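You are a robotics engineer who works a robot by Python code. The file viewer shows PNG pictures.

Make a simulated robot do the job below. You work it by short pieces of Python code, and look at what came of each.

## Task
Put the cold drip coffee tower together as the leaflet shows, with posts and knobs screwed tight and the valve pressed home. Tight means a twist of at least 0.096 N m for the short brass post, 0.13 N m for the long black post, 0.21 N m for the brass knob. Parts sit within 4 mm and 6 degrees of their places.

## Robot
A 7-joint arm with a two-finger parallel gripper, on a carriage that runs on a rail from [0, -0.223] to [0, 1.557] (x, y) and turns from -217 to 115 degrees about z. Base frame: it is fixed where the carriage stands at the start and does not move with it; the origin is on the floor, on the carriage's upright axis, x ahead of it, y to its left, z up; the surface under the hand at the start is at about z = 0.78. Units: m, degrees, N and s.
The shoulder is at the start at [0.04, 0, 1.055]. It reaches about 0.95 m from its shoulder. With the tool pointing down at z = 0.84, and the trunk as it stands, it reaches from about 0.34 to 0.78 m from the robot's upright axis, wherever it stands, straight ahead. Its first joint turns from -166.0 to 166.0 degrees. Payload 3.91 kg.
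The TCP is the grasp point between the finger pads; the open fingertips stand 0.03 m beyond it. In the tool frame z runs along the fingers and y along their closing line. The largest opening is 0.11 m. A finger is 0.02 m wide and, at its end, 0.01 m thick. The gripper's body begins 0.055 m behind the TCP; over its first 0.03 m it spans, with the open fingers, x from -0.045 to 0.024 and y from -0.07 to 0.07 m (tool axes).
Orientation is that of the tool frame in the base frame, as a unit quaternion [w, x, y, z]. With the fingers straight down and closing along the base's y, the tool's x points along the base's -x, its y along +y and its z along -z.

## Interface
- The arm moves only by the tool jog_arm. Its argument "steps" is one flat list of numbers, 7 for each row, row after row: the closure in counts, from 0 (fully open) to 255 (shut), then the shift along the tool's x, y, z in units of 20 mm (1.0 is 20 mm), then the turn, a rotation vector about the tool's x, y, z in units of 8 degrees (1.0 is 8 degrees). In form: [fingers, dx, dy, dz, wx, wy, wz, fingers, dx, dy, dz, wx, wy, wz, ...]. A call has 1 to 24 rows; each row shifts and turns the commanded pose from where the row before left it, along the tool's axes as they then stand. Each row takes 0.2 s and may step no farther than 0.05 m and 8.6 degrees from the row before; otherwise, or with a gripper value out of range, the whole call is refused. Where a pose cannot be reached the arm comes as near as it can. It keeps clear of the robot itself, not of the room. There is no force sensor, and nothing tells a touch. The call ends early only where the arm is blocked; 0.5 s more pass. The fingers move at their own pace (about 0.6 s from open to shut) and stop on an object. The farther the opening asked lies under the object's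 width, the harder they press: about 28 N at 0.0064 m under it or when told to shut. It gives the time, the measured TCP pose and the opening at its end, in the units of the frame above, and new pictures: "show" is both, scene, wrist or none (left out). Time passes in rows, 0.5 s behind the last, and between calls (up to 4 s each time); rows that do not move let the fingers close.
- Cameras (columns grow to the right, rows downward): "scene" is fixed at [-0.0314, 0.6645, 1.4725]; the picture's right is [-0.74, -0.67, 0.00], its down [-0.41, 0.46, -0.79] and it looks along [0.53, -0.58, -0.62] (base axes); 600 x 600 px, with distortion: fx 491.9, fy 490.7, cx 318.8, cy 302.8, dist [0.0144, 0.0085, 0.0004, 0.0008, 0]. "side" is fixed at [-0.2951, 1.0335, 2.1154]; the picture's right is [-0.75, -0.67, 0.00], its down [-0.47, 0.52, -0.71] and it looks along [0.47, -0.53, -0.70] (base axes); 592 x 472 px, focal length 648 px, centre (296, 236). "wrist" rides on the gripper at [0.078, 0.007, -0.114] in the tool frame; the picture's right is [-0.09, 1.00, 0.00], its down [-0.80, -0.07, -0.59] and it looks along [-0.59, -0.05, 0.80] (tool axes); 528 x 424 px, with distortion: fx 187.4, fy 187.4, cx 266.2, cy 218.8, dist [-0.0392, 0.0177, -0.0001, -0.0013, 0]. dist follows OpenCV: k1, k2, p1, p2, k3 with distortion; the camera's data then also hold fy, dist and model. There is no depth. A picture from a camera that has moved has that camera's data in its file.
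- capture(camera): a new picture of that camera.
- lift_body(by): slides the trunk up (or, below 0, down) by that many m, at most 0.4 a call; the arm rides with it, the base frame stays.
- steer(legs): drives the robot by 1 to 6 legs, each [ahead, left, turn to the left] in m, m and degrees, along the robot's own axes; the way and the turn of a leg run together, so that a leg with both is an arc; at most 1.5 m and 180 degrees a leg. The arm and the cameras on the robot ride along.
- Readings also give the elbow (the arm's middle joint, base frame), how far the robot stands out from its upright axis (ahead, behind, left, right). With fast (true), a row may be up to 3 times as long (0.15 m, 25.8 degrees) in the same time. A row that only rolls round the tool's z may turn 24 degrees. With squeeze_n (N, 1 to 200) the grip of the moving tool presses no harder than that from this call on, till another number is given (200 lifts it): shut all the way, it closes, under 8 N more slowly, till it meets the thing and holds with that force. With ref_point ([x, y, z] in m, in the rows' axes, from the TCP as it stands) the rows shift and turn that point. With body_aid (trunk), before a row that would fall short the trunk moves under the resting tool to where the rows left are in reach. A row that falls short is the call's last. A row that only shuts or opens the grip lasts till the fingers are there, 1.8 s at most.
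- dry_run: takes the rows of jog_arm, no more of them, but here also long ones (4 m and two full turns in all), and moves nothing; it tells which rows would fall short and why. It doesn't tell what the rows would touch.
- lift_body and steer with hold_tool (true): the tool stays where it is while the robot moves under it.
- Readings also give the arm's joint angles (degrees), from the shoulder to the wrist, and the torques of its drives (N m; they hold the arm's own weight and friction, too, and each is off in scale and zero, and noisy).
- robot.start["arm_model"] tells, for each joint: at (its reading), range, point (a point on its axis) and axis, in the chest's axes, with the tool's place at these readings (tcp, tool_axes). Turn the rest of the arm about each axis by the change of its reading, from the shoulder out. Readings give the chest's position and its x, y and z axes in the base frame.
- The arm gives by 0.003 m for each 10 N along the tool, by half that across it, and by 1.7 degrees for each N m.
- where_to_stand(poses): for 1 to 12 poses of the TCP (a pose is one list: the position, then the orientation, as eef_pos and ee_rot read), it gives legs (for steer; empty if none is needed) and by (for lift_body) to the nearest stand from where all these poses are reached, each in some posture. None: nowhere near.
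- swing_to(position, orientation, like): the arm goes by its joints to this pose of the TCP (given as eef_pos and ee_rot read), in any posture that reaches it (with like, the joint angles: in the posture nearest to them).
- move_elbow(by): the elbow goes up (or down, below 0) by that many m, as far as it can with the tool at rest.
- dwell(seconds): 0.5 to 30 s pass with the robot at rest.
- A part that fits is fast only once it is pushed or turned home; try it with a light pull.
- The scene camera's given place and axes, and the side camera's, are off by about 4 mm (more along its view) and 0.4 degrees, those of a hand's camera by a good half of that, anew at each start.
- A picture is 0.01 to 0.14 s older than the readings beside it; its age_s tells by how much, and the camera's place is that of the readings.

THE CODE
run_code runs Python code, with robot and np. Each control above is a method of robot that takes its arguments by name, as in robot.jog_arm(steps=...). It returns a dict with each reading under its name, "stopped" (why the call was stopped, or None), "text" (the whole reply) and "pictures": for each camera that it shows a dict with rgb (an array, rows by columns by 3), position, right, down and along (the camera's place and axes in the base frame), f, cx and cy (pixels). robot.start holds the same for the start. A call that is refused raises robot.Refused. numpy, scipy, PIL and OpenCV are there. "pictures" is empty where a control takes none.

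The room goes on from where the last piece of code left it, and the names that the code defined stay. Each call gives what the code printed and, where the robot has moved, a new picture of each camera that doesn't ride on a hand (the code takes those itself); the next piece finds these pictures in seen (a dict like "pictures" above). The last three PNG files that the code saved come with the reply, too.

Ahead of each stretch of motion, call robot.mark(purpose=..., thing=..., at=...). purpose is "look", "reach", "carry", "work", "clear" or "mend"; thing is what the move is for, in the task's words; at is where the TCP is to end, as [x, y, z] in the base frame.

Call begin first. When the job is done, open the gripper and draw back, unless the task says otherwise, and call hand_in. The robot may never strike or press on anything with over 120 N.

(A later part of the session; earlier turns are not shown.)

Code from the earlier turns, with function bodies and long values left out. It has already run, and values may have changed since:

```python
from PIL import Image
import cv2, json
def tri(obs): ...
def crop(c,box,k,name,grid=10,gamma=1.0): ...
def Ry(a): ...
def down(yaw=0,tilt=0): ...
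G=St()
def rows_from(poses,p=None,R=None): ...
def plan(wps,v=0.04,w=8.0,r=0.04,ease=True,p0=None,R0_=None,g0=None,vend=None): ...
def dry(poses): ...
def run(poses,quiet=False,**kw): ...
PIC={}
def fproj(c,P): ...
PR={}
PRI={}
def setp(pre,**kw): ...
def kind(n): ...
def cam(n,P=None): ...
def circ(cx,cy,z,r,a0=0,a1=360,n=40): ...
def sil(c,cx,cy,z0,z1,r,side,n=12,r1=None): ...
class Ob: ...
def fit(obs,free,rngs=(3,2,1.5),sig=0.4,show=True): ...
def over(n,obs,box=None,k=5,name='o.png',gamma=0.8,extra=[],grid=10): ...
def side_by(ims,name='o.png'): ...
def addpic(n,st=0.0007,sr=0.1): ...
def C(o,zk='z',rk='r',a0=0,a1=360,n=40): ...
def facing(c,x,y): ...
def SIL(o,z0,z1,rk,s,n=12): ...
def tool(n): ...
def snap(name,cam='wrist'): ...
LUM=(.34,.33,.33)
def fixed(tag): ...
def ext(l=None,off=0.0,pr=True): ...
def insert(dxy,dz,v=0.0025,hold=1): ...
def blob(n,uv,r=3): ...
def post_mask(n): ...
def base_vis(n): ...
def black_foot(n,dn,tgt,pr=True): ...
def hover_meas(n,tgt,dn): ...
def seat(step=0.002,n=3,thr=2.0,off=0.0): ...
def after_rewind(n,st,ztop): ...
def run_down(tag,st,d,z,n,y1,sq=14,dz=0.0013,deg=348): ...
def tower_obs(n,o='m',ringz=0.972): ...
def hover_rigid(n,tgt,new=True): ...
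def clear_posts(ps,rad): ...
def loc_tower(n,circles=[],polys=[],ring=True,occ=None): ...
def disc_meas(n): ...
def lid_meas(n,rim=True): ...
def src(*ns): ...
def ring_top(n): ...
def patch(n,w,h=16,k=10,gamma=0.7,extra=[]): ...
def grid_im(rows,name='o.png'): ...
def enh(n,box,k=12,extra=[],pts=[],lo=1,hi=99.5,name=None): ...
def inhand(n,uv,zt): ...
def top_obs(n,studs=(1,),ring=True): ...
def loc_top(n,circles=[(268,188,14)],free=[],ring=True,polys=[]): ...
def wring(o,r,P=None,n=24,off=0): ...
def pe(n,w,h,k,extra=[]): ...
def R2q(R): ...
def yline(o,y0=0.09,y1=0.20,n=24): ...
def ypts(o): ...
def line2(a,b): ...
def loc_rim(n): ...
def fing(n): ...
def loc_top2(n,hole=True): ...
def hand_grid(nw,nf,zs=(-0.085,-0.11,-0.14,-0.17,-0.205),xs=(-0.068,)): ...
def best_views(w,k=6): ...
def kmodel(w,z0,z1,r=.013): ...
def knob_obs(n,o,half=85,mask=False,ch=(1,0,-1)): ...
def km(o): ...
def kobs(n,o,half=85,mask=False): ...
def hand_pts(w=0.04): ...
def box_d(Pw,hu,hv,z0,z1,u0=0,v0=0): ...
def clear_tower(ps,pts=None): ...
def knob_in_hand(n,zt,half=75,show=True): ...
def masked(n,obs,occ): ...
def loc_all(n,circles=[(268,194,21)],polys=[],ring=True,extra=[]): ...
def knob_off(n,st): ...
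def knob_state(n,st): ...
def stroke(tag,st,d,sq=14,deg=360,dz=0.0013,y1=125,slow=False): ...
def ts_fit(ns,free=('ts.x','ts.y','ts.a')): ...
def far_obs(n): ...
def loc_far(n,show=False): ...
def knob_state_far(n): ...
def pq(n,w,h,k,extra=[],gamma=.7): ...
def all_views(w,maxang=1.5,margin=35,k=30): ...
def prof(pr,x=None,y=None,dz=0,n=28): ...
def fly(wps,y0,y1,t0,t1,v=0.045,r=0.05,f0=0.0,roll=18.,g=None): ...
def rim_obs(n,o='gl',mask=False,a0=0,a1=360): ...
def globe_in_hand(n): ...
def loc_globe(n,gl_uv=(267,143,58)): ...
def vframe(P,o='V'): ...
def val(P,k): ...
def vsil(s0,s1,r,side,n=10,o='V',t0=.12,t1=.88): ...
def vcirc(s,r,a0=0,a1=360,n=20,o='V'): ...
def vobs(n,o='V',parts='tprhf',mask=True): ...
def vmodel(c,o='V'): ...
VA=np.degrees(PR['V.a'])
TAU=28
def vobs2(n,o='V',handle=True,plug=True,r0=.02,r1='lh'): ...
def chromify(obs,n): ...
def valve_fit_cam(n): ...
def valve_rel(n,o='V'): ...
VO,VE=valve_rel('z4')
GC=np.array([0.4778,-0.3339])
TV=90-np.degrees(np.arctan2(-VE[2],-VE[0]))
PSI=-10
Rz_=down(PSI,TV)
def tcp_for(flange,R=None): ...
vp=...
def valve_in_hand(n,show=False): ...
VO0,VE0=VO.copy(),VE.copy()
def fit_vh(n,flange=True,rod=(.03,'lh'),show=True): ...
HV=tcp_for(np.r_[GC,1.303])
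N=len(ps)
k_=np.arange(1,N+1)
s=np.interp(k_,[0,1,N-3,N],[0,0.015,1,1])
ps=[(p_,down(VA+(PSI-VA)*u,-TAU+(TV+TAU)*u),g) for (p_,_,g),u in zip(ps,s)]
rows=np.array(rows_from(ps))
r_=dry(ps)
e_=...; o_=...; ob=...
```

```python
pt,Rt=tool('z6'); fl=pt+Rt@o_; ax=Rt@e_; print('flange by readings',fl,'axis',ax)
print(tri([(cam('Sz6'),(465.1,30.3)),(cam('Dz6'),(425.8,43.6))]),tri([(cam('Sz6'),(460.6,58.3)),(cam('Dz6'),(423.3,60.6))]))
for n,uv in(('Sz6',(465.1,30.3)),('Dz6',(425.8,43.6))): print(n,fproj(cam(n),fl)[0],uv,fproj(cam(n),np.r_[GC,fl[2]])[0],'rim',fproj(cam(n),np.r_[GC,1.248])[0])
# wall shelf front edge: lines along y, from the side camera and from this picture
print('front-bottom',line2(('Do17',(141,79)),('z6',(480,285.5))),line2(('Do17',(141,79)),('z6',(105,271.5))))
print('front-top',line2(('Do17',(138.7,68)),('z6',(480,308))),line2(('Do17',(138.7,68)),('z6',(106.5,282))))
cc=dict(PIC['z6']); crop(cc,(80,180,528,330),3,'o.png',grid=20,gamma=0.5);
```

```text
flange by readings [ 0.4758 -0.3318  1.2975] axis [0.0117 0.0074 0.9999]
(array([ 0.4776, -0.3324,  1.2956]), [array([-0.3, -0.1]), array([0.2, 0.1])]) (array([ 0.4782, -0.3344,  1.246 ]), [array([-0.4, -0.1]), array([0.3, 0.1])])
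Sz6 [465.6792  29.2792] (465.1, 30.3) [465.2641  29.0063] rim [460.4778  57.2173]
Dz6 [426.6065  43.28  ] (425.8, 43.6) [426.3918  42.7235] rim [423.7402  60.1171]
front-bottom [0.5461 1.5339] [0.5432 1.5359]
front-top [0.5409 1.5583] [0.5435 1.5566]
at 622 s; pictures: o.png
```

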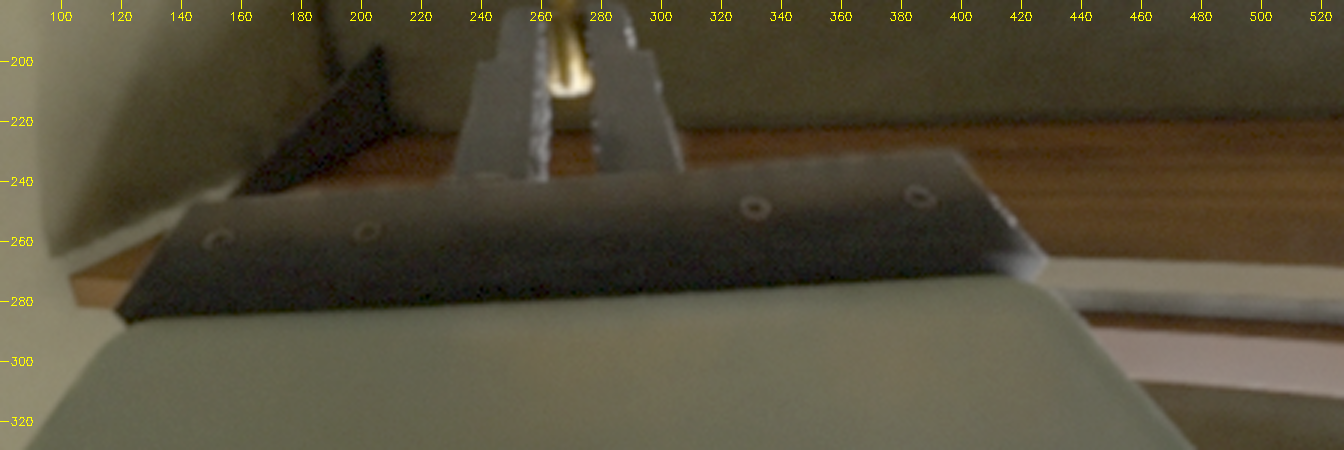

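```python
d=np.array([0.0008,-0.0018,0]); 
run(plan([(G.p+d+[0,0,-0.02],None,255),(G.p+d+[0,0,1.182-1.2965],None,255)],v=0.016,r=0.005)); F0,_=ext(); snap('z7'); fixed('z7')
im=PIC['z7']['rgb']; Image.fromarray(cv2.resize(im[:260,130:400],None,fx=4,fy=4,interpolation=cv2.INTER_CUBIC)).save('p.png')
side_by([enh('Sz7',(425,45,490,125),9),enh('Dz7',(395,45,450,110),10)])
```

```text
t 623.5 p [ 0.45   -0.3284  1.314 ] err mm [-3.2  2.2 -1.4] rot err [ 0.03  0.09 -0.12] w 0.0116 stop None
   q [-70.5, -67.8, -53.9, 103.3, -78.3, 53.7, 21.3] tau [-0.03, 20.85, 11.52, -4.49, -0.63, -0.64, -0.05] xy [-0.0014, 0.021, -0.5] chest z 1.0534
   Fext [-0.1  1.4  0.7] t7 0.041 d [ 0.69 -0.48 -0.68 -0.31 -0.19  0.16]
at 623 s; pictures: scene, side, p.png, o.png
```

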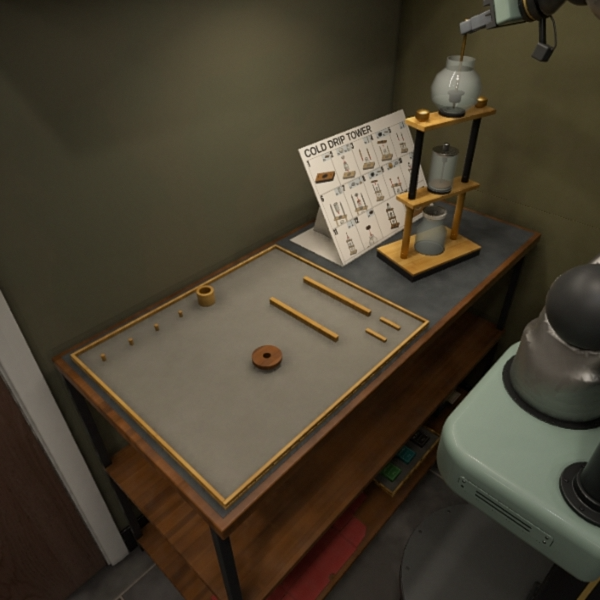

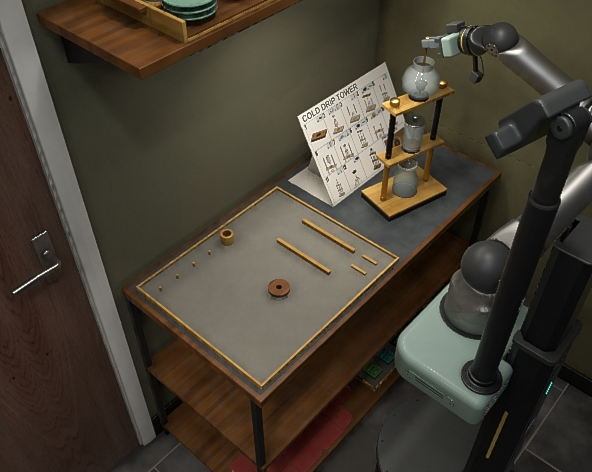

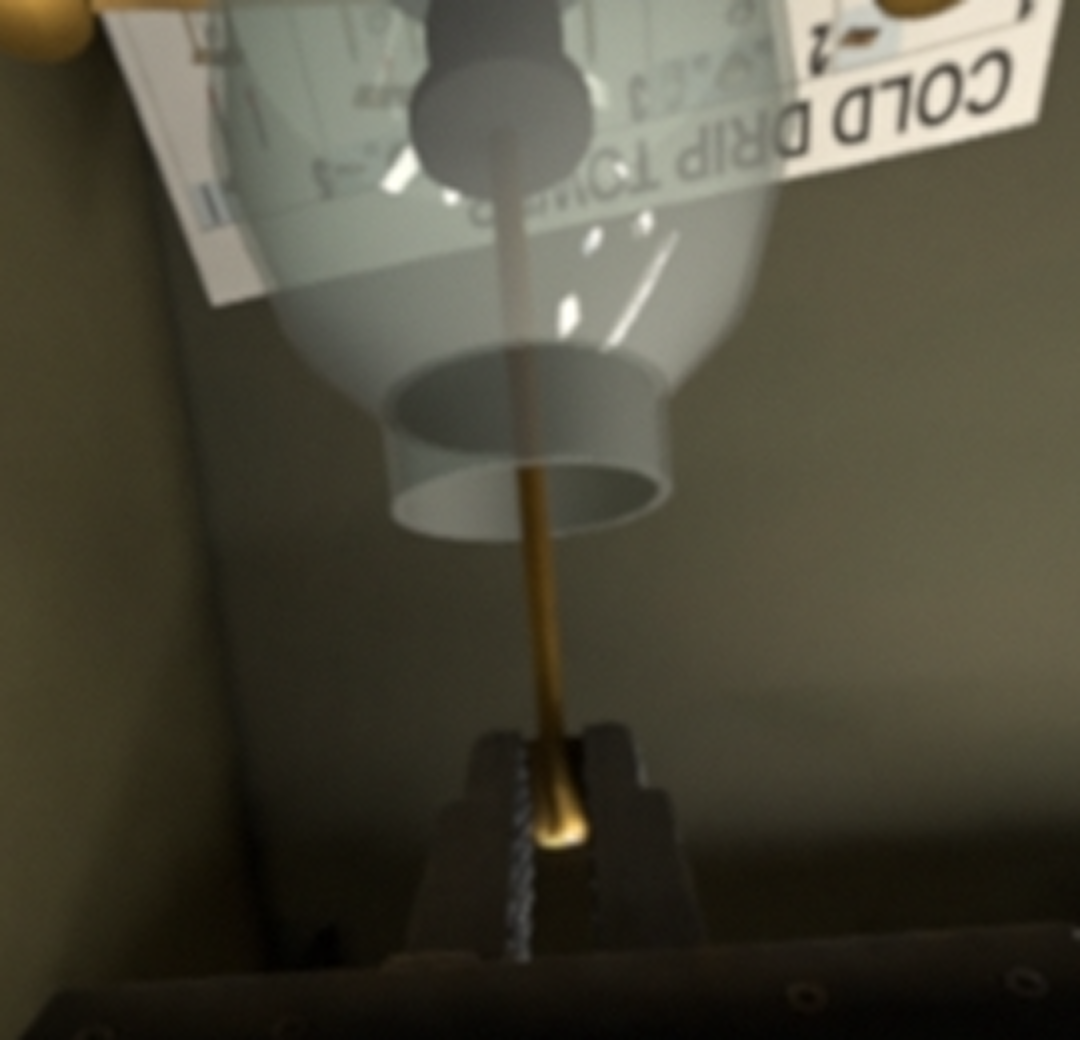

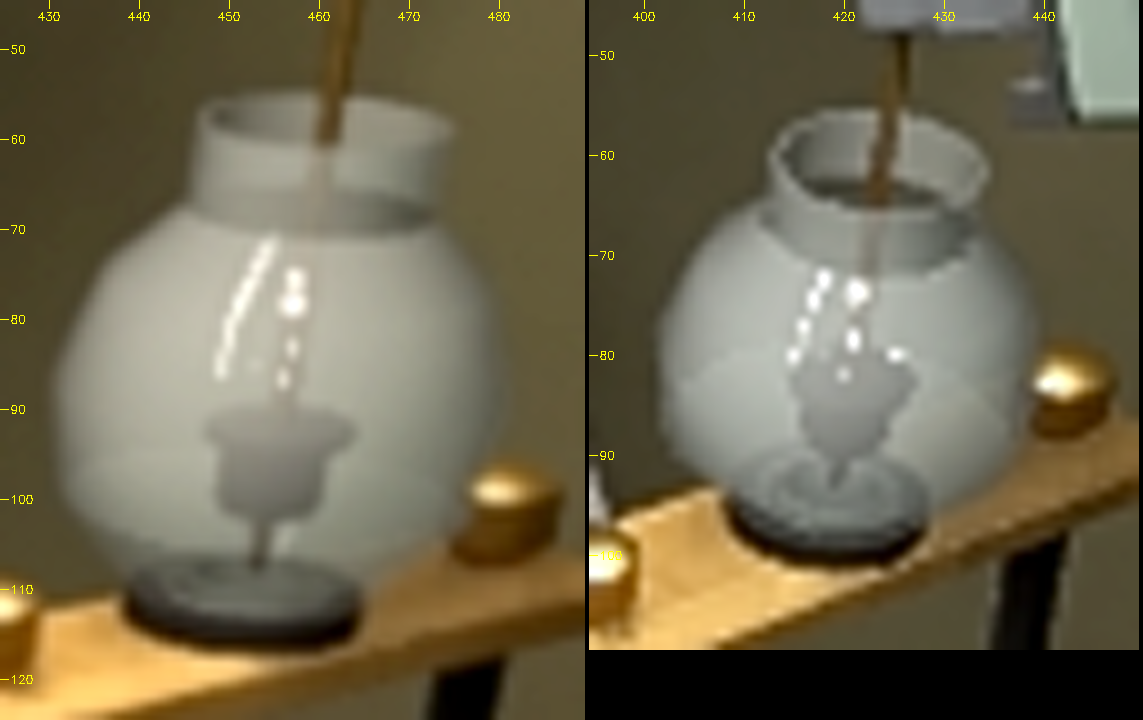

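```python
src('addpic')
setp('GG',x=GC[0],y=GC[1],z=1.248,r=0.0278,zn=1.2298,zb=1.188,rb=.051)
def globe_obs(n):
    c=cam(n); ob=[Ob(n,SIL('GG',1.232,1.246,'r',s,6),ch=LUM,thr=1,mask=False) for s in(-1,1)]
    a=facing(c,*GC)
    ob+=[Ob(n,C('GG','z','r',a+180+s*15,a+180+s*80,8),ch=LUM,thr=1,mask=False) for s in(-1,1)]
    ob+=[Ob(n,C('GG','zn','r',a+s*15,a+s*70,8),ch=LUM,thr=1,mask=False) for s in(-1,1)]
    if kind(n)!='W': ob+=[Ob(n,lambda P,c,s=s:sil(c,P['GG.x'],P['GG.y'],1.1405,1.146,.028,s,4),ch=LUM,thr=1,mask=False) for s in(-1,1)]+[Ob(n,lambda P,c:circ(P['GG.x'],P['GG.y'],1.1394,.028,a-60,a+60,10),ch=LUM,thr=2,mask=False)]
    return ob
def valve_obs_all(n,o='U'):
    ob=[]; k=dict(ch=LUM,thr=.7,mask=False)
    if kind(n)=='W':
        ob+=[Ob(n,vcirc(0,'rf',a0,a1,8,o),**k) for a0,a1 in((80,160),(200,280))]+[Ob(n,vsil(-.009,-.016,'rp',s,4,o),**k) for s in(-1,1)]
        ob+=chromify([Ob(n,vsil(s0,'lh','rr',s,8,o),ch=(1,0,0),thr=1.5,mask=False) for s in(-1,1) for s0 in [max(0.085,1.255-PR[o+'.z'])] if s0<0.1],n) 
    else:
        ob+=[Ob(n,vsil(-.005,'-lp','rp',s,5,o),**k) for s in(-1,1)]+[Ob(n,vcirc(0,'rf',a0,a1,5,o),**k) for a0,a1 in((90,160),(200,270))]+[Ob(n,vcirc('-lp','rp',a0,a1,3,o),**k) for a0,a1 in((25,60),(-60,-25))]
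        ob+=chromify([Ob(n,vsil(max(0.07,1.25-PR[o+'.z']),'lh','rr',s,8,o),ch=(1,0,0),thr=1.5,mask=False) for s in(-1,1) if 1.25-PR[o+'.z']<.1],n)
    return ob
def joint(tag,show=True,flange=True):
    ns=[tag,'S'+tag,'D'+tag]
    for n in ns[1:]:
        if n+'#0' not in PR: addpic(n)
    gob=sum([globe_obs(n) for n in ns],[]); fit(gob,[n+'#' for n in ns],rngs=(3,2,1.5),show=False)
    pt,Rt=tool(tag); fl=pt+Rt@VO; e_=Rt@VE; setp('U',x=fl[0],y=fl[1],z=fl[2],u=e_[0]/e_[2],v=e_[1]/e_[2]); print('by tool',fl,e_)
    vob=sum([valve_obs_all(n) for n in ns],[]); PRI['U.u']=(PR['U.u'],0.006); PRI['U.v']=(PR['U.v'],0.006)
    fit(vob,['U.'],rngs=(3,2,1.5),show=show); O_,e_=vframe(PR,'U'); pb=O_-e_*PR['vs.lp']; print('plug bottom',pb,'to axis',((GC-pb[:2])*1e3).round(2))
    return gob+vob,GC-pb[:2],O_
setp('vs',lp=.02,rp=.012,rf=.0165)
ob,d,O_=joint('z7')
grid_im([[over('z7',ob,box=(205,0,320,145),k=4,name=None),over('Sz7',ob,box=(430,42,485,122),k=7,name=None),over('Dz7',ob,box=(400,45,442,105),k=9,name=None)]])
```

```text
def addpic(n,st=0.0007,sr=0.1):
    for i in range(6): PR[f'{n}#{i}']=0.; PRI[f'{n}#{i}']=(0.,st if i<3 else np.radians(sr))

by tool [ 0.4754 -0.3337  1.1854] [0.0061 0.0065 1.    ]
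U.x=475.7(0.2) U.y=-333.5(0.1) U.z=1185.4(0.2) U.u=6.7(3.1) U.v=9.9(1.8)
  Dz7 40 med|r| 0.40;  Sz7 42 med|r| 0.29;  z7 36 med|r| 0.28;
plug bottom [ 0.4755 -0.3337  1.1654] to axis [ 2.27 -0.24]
at 623 s; pictures: o.png
```

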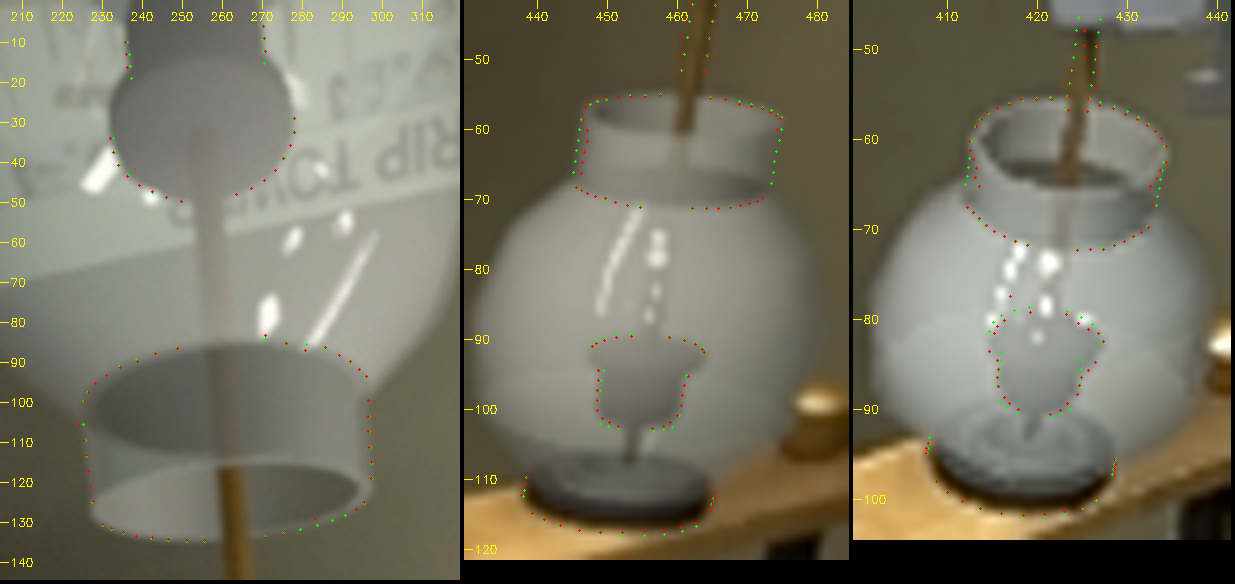

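```python
run(plan([(G.p+[0.002,-0.0002,-0.004],None,255),(G.p+[0.002,-0.0002,-0.011],None,255)],v=0.003,r=0.002)); F0,_=ext(); snap('z8'); fixed('z8')
ob,d,O_=joint('z8')
grid_im([[over('z8',ob,box=(205,0,320,165),k=4,name=None),over('Sz8',ob,box=(430,42,485,122),k=7,name=None),over('Dz8',ob,box=(400,45,442,105),k=9,name=None)]])
```

```text
t 624.5 p [ 0.4534 -0.3298  1.3021] err mm [-1.8  1.  -2.3] rot err [ 0.1   0.24 -0.21] w 0.0116 stop None
   q [-70.3, -68.2, -55.0, 104.4, -79.2, 52.5, 22.0] tau [-0.57, 20.4, 12.46, -4.78, -0.45, -0.65, -0.13] xy [-0.0014, 0.021, -0.5] chest z 1.0534
   Fext [ 1.   0.7 -0.1] t7 -0.039 d [ 0.15 -0.91  0.08 -0.59  0.    0.14]
by tool [ 0.4775 -0.3341  1.1746] [0.0056 0.0061 1.    ]
U.x=478.3(0.2) U.y=-334.0(0.1) U.z=1174.3(0.2) U.u=6.4(3.0) U.v=9.5(1.8)
  Dz8 38 med|r| 0.26;  Sz8 42 med|r| 0.23;  z8 36 med|r| 0.23;
plug bottom [ 0.4782 -0.3342  1.1543] to axis [-0.36  0.33]
at 625 s; pictures: scene, side, o.png
```

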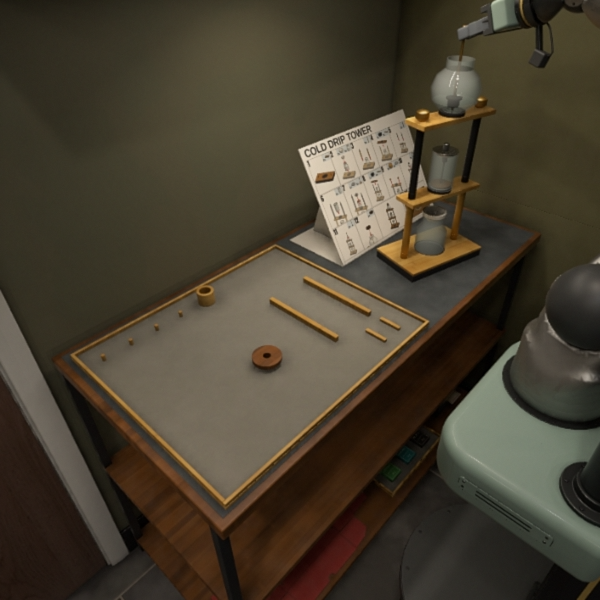

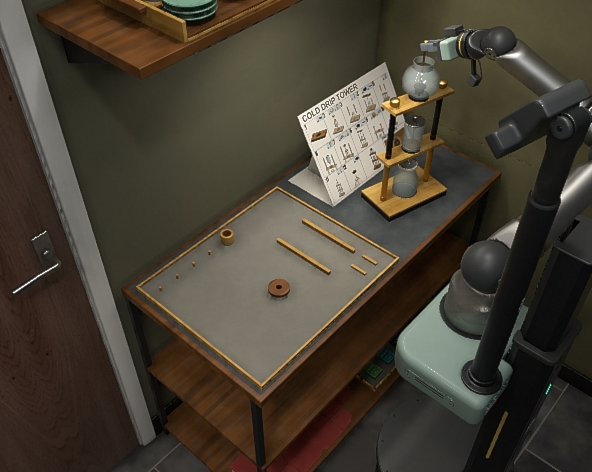

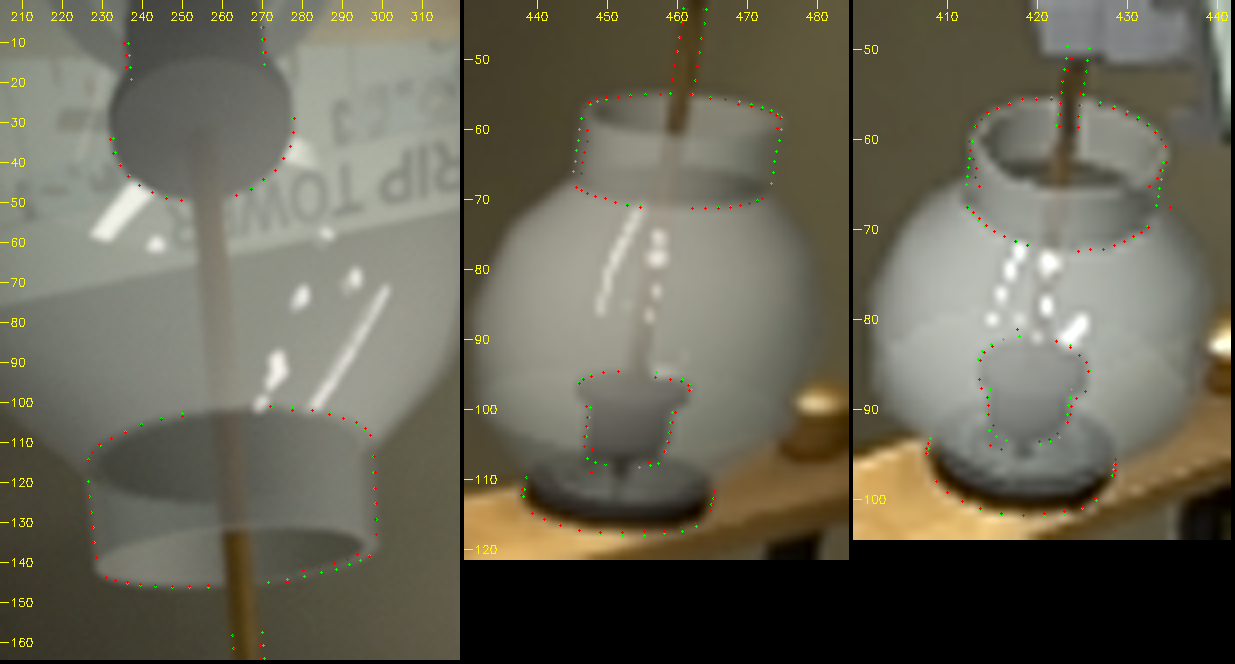

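```python
insert((-0.0002,0.0002),0.0055,v=0.0011,hold=0); F,_=ext(off=0.028)
tot=0.0055
while F[2]<3.0 and tot<0.022:
    insert((0,0),0.003,v=0.001,hold=0,); F,_=ext(off=0.028); tot+=0.003
print(tot); snap('z9'); fixed('z9'); ob,d,O_=joint('z9')
side_by([enh('z9',(205,0,320,175),4),enh('Sz9',(430,42,485,122),8),enh('Dz9',(400,45,442,105),10)])
```

```text
t 625.9 p [ 0.4547 -0.3292  1.2968] err mm [-0.3  1.4 -2.1] rot err [ 0.1   0.24 -0.21] w 0.0116 stop None
   q [-70.0, -68.5, -55.5, 105.2, -79.6, 51.9, 22.3] tau [-0.81, 20.29, 12.11, -4.74, -0.5, -0.71, -0.09] xy [-0.0014, 0.021, -0.5] chest z 1.0534
   Fext [-0.4  1.   0.4] t7 0.001 d [-0.09 -1.   -0.34 -0.54 -0.05  0.08]
t 627.1 p [ 0.4539 -0.3282  1.2932] err mm [-1.1  2.4 -2.7] rot err [-0.06  0.19 -0.19] w 0.0116 stop None
   q [-69.7, -68.6, -55.7, 105.9, -80.0, 51.6, 22.6] tau [-0.74, 19.82, 12.18, -4.71, -0.34, -0.76, -0.04] xy [-0.0014, 0.021, -0.5] chest z 1.0534
   Fext [-0.2  0.6  0.4] t7 0.051 d [-0.02 -1.36 -0.3  -0.47  0.12  0.03]
t 628.2 p [ 0.4535 -0.3287  1.29  ] err mm [-1.5  1.9 -2.9] rot err [-0.06  0.19 -0.19] w 0.0116 stop None
   q [-69.6, -68.7, -55.9, 106.1, -80.1, 51.3, 22.8] tau [-0.89, 19.89, 12.47, -4.68, -0.44, -0.73, -0.07] xy [-0.0014, 0.021, -0.5] chest z 1.0534
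   Fext [0.1 0.6 0.1] t7 0.021 d [-0.17 -1.3  -0.04 -0.44  0.02  0.06]
t 629.1 p [ 0.4532 -0.3288  1.2886] err mm [-1.8  1.8 -1.3] rot err [ 0.11  0.34 -0.22] w 0.0116 stop None
   q [-69.6, -68.9, -56.1, 106.2, -80.2, 51.1, 22.8] tau [-1.64, 20.69, 12.85, -5.21, -0.53, -0.66, -0.1] xy [-0.0014, 0.021, -0.5] chest z 1.0534
   Fext [ 0.   0.8 -0.5] t7 -0.009 d [-0.92 -0.61  0.3  -1.02 -0.07  0.13]
t 630.2 p [ 0.452  -0.3287  1.2861] err mm [-3.   1.9 -0.8] rot err [ 0.04  0.25 -0.12] w 0.0116 stop None
   q [-69.7, -69.5, -55.9, 106.7, -80.9, 51.4, 23.2] tau [-0.75, 21.33, 12.94, -5.04, -0.47, -0.62, -0.07] xy [-0.0014, 0.021, -0.5] chest z 1.0525
   Fext [ 1.3  0.5 -0.7] t7 0.021 d [-0.03 -0.08  0.37 -0.9  -0.01  0.16]
t 631.2 p [ 0.454  -0.3287  1.2823] err mm [-1.   1.9 -1.6] rot err [-0.01  0.09 -0.28] w 0.0116 stop None
   q [-69.6, -69.6, -56.2, 107.0, -81.2, 51.0, 23.3] tau [-1.15, 19.41, 10.85, -3.82, -0.37, -0.39, -0.07] xy [-0.0014, 0.021, -0.5] chest z 1.0525
   Fext [-1.7  0.9  3.3] t7 0.021 d [-0.43 -1.85 -1.74  0.38  0.1   0.4 ]
0.020499999999999997
by tool [ 0.4773 -0.3341  1.1542] [0.0038 0.0065 1.    ]
U.x=477.7(0.3) U.y=-334.4(0.2) U.z=1154.3(0.2) U.u=0.8(3.7) U.v=4.0(5.3)
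  Dz9 25 med|r| 0.24;  Sz9 34 med|r| 0.28;  z9 20 med|r| 0.33;
plug bottom [ 0.4777 -0.3344  1.1343] to axis [0.15 0.55]
at 631 s; pictures: scene, side, o.png
```

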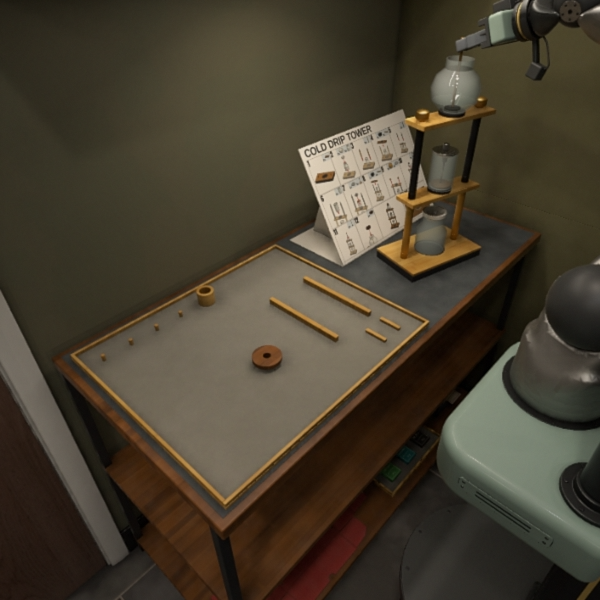

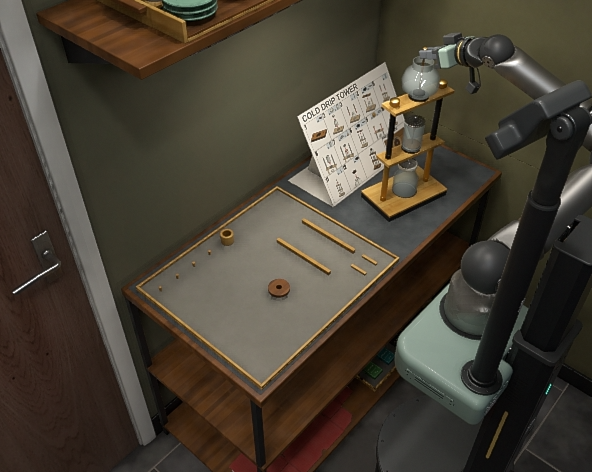

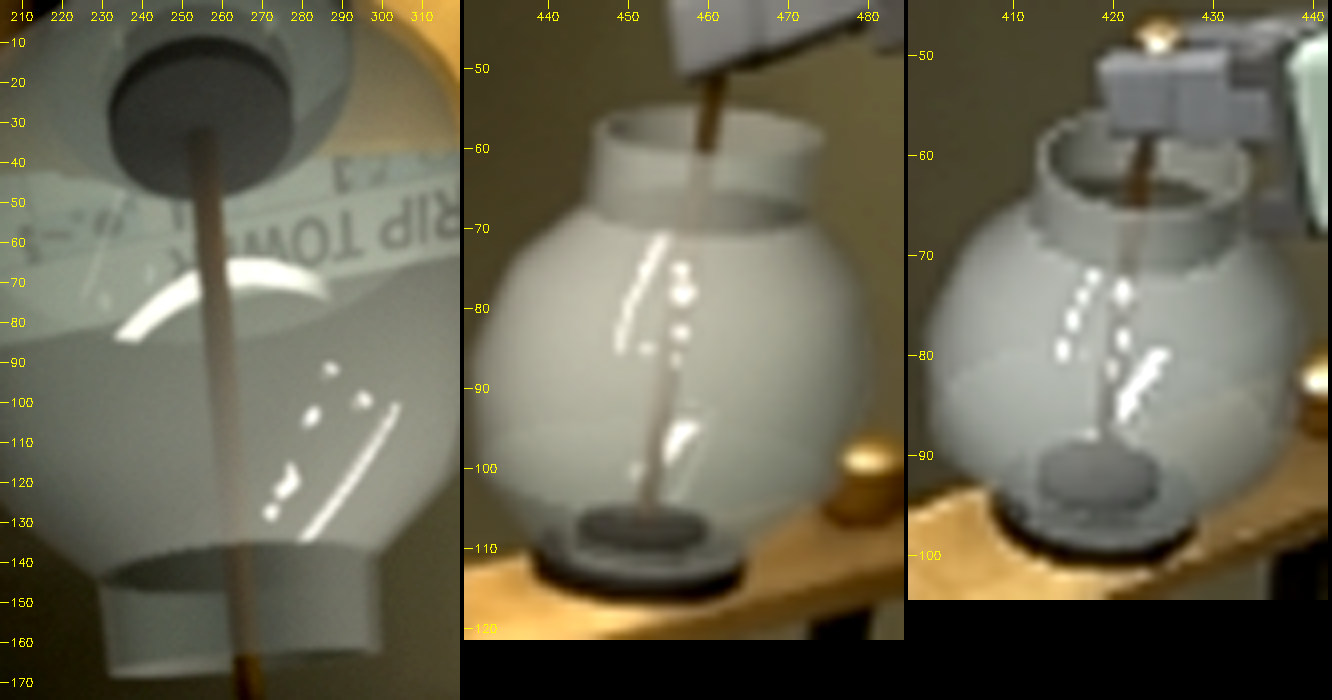

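```python
robot.mark(purpose='work',thing='valve',at=(G.p-[0,0,0.005]).tolist())
def depth(n):
    snap(n); gob=[Ob(n,SIL('GG',1.232,1.246,'r',s,6),ch=LUM,thr=1,mask=False) for s in(-1,1)]; c=cam(n); a=facing(c,*GC)
    gob+=[Ob(n,C('GG','z','r',a+s*15,a+s*80,8),ch=LUM,thr=1,mask=False) for s in(-1,1)]+[Ob(n,C('GG','zn','r',a+s*15,a+s*70,8),ch=LUM,thr=1,mask=False) for s in(-1,1)]
    fit(gob,[n+'#'],rngs=(3,2,1.5),show=False); pt,Rt=tool(n)
    vob=[Ob(n,vcirc(0,'rf',a0,a1,8,'U'),ch=LUM,thr=.7,mask=False) for a0,a1 in((80,160),(200,280))]
    setp('U',x=GC[0],y=GC[1],u=0,v=0); fit(vob,['U.z'],rngs=(3,1.5),show=False)
    print('   %s tool z %.4f flange z %.4f  tool-flange %.4f'%(n,pt[2],PR['U.z'],pt[2]-PR['U.z'])); return PR['U.z']
depth('z9b')
for i in range(6):
    run([(G.p-[0,0,0.0006*(k+1)],G.R.copy(),255) for k in range(2)],quiet=True); F,_=ext(off=0.028); print('   z read',G.last['eef_pos'][2],'cmd %.4f'%G.p[2]); depth(f'z10_{i}')
    if F[2]>20: break
fixed('z10'); side_by([enh(f'z10_{i}',(205,0,320,225),4),enh('Sz10',(430,42,485,122),8),enh('Dz10',(400,45,442,105),10)])
```

```text
z9b tool z 1.2812 flange z 1.1545  tool-flange 0.1267
   Fext [-4.   0.3  6.7] t7 0.021 d [-1.82 -0.7  -3.51  0.87  0.63  0.78]
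   z read 1.2831 cmd 1.2827
   z10_0 tool z 1.2812 flange z 1.1546  tool-flange 0.1266
   Fext [-5.1  0.4  9.3] t7 -0.059 d [-1.9  -1.49 -4.72  2.05  0.57  1.07]
   z read 1.283 cmd 1.2815
   z10_1 tool z 1.2811 flange z 1.1545  tool-flange 0.1267
   Fext [-3.9  0.3 11.5] t7 0.022 d [-0.96 -1.81 -5.92  2.33  0.9   1.48]
   z read 1.2828 cmd 1.2803
   z10_2 tool z 1.2812 flange z 1.1548  tool-flange 0.1264
   Fext [-7.2  1.3 14.2] t7 0.022 d [-0.74 -1.87 -7.69  3.17  0.77  1.5 ]
   z read 1.2826 cmd 1.2791
   z10_3 tool z 1.2808 flange z 1.1548  tool-flange 0.1260
   Fext [-6.8  0.3 16.3] t7 0.032 d [-1.25 -3.72 -8.36  3.95  1.23  1.78]
   z read 1.2825 cmd 1.2779
   z10_4 tool z 1.2806 flange z 1.1548  tool-flange 0.1258
   Fext [-6.6 -0.9 19.4] t7 0.042 d [-1.4  -3.39 -9.76  4.92  1.77  2.24]
   z read 1.2826 cmd 1.2767
   z10_5 tool z 1.2805 flange z 1.1548  tool-flange 0.1256
at 635 s; pictures: scene, side, o.png
```

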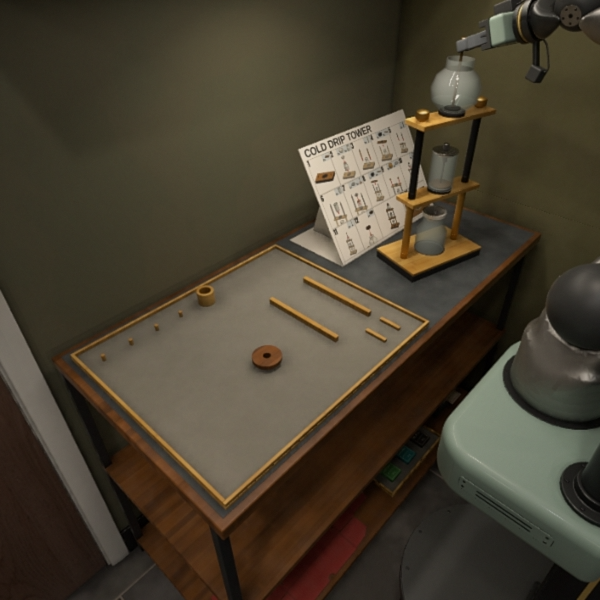

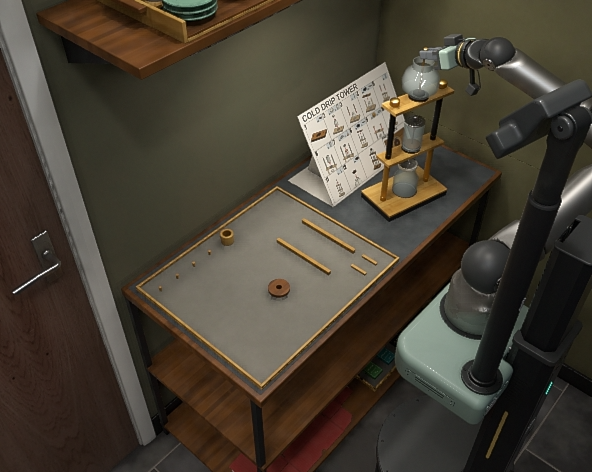

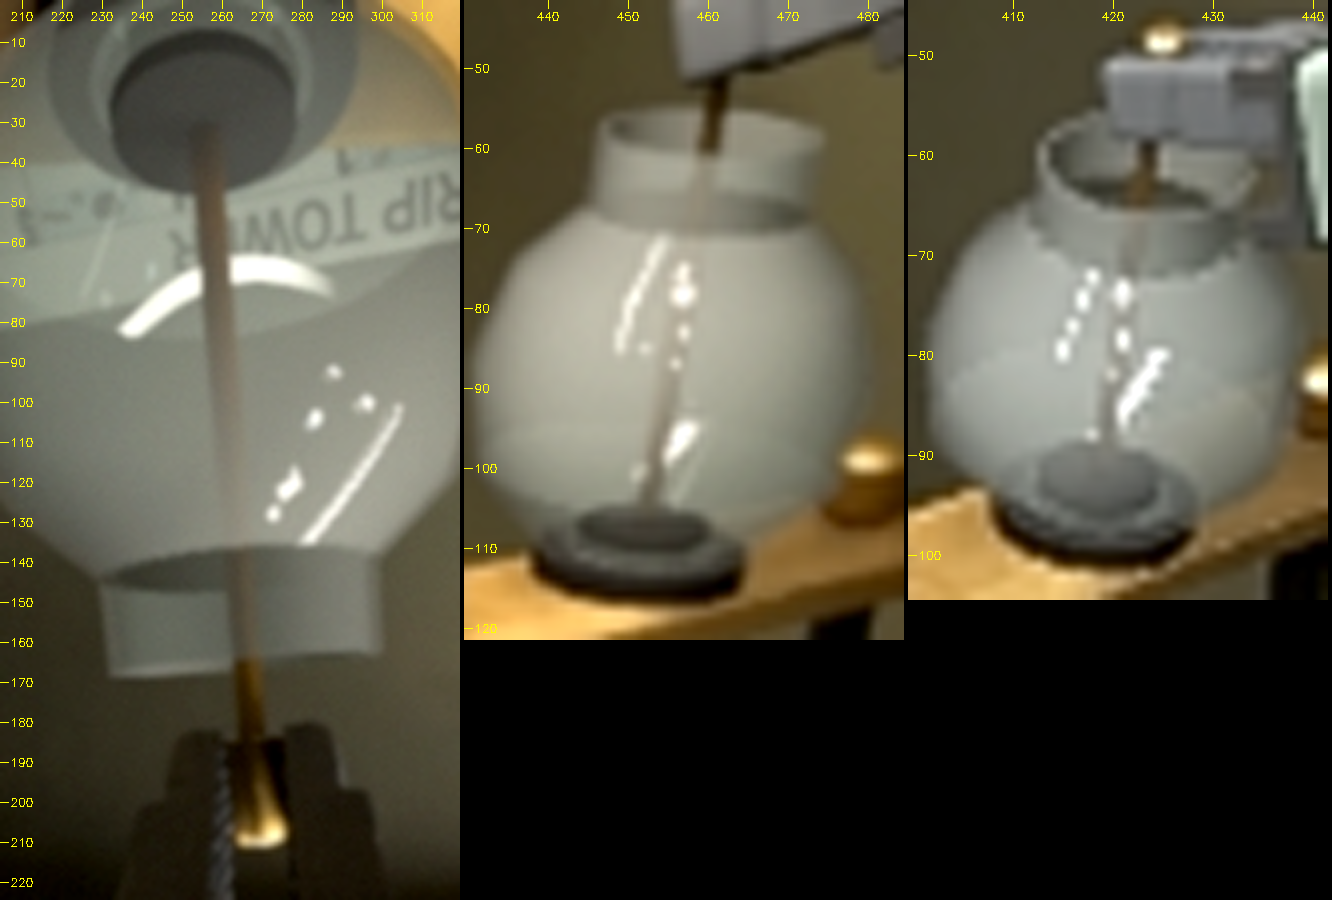

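```python
z0=G.p[2]; print(z0)
run([(np.r_[G.p[:2],z],G.R.copy(),255) for z in(1.280,1.283,1.2845,1.2855,1.2865)]); F,_=ext(off=0.028); snap('z11'); fixed('z11')
side_by([enh('z9',(205,0,320,225),4),enh('z11',(205,0,320,225),4),enh('Sz10',(430,42,485,122),7),enh('Sz11',(430,42,485,122),7)])
```

```text
1.2767405060320134
t 636.1 p [ 0.4535 -0.329   1.2844] err mm [-1.5  1.6 -2.1] rot err [ 0.03  0.09 -0.12] w 0.0116 stop None
   q [-67.6, -66.9, -58.1, 107.0, -78.3, 47.6, 22.4] tau [-1.2, 21.03, 13.69, -5.89, -0.59, -0.97, -0.08] xy [-0.0014, 0.021, -0.5] chest z 1.0552
   Fext [ 0.4  0.7 -2.4] t7 0.011 d [-0.48  0.22  1.07 -1.33 -0.15 -0.18]
at 636 s; pictures: scene, side, o.png
```

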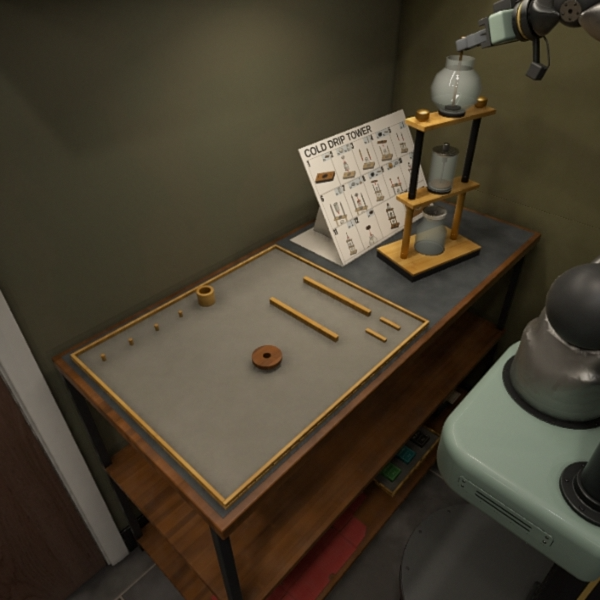

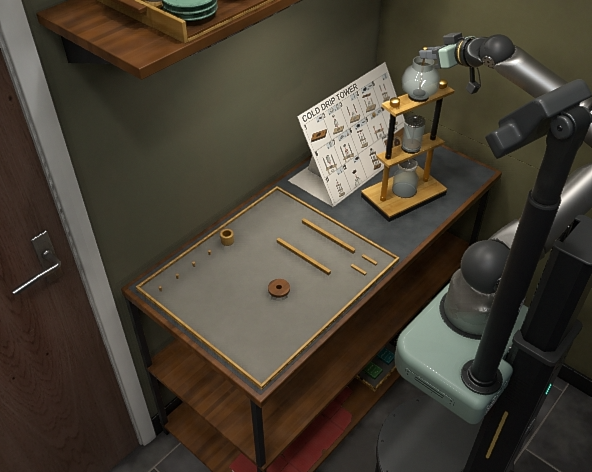

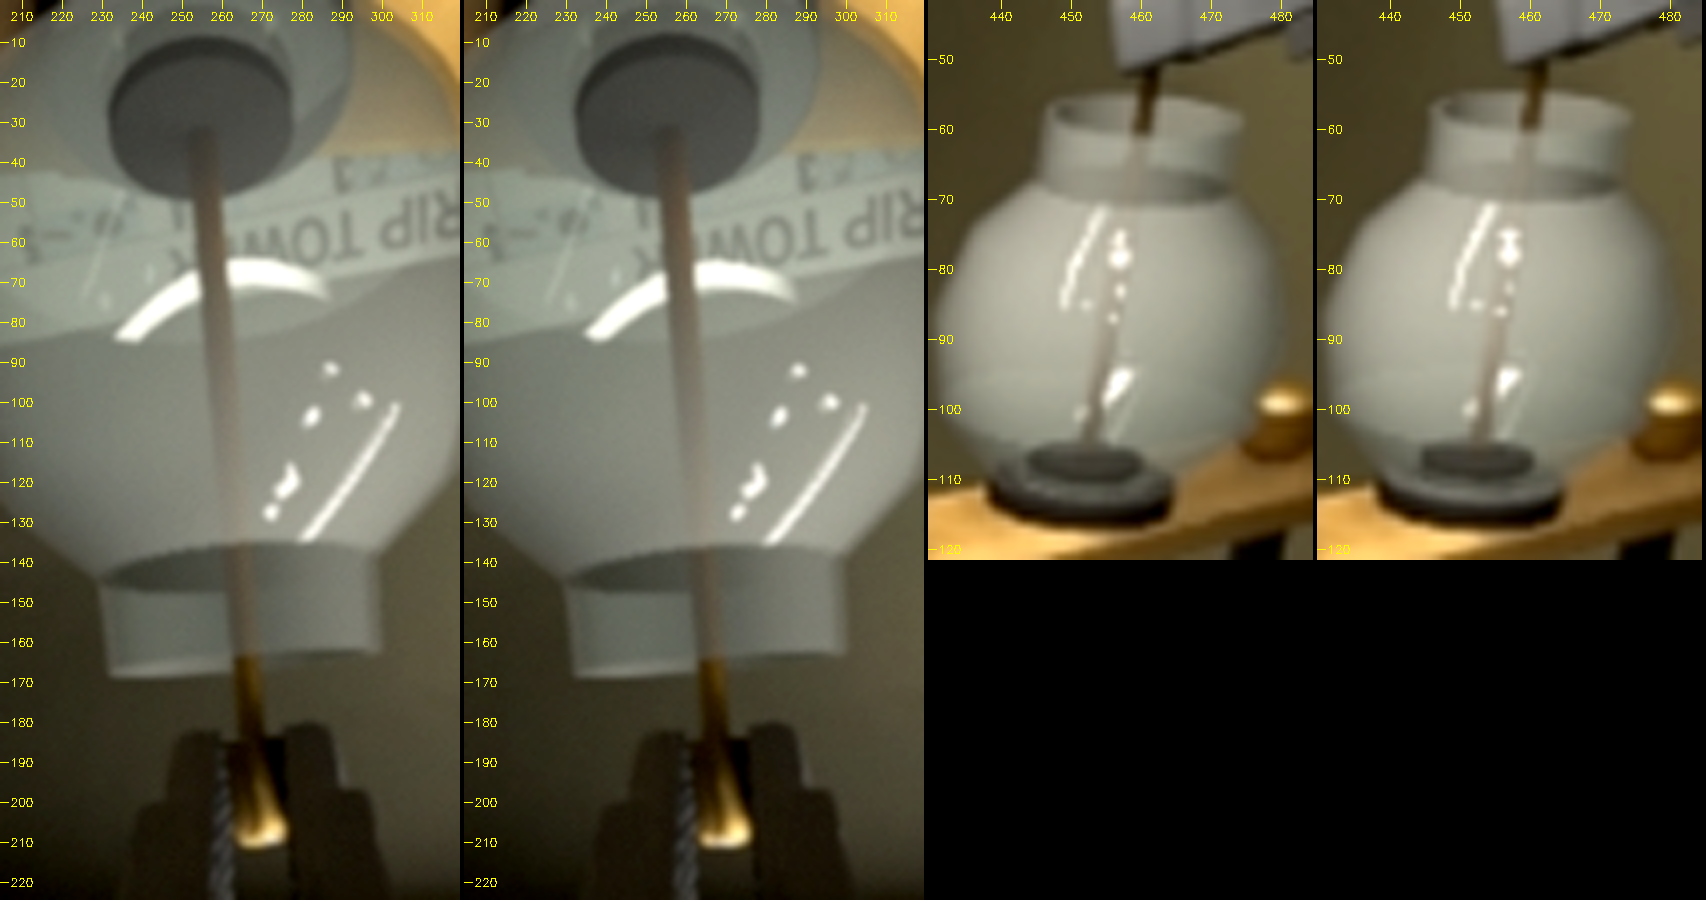

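```python
run([(G.p+[0,0,0.001*(k+1)],G.R.copy(),255) for k in range(2)]); F,_=ext(off=0.028); snap('z12'); fixed('z12')
def rim_z(tag):
    n='S'+tag; keep=dict(PR); c=cam(n); a=facing(c,*GC)
    ob=[Ob(n,C('GG','z','r',a+180+s*15,a+180+s*80,8),ch=LUM,thr=1,mask=False) for s in(-1,1)]; fit(ob,['GG.z'],rngs=(3,1.5),show=False); z=PR['GG.z']; PR.update(keep); return round(z*1e3,1)
for t in('z10','z11','z12'):
    for k in list(PR):
        if k.startswith('S'+t+'#'): PR[k]=0.
print([rim_z(t) for t in('z6','z10','z11','z12')])
side_by([enh('z11',(205,0,320,225),4),enh('z12',(205,0,320,225),4),enh('Sz10',(430,42,485,122),7),enh('Sz12',(430,42,485,122),7)])
```

```text
t 636.9 p [ 0.454  -0.3292  1.2876] err mm [-1.   1.4 -0.9] rot err [ 0.09  0.08 -0.22] w 0.0116 stop None
   q [-67.6, -66.7, -57.9, 106.9, -78.1, 47.8, 22.4] tau [-1.17, 20.85, 13.69, -5.74, -0.59, -0.93, -0.13] xy [-0.0014, 0.021, -0.5] chest z 1.0553
   Fext [ 0.7  0.5 -2.3] t7 -0.039 d [-0.45  0.1   1.11 -1.15 -0.15 -0.14]
[1246.3, 1246.2, 1247.2, 1250.3]
at 637 s; pictures: scene, side, o.png
```

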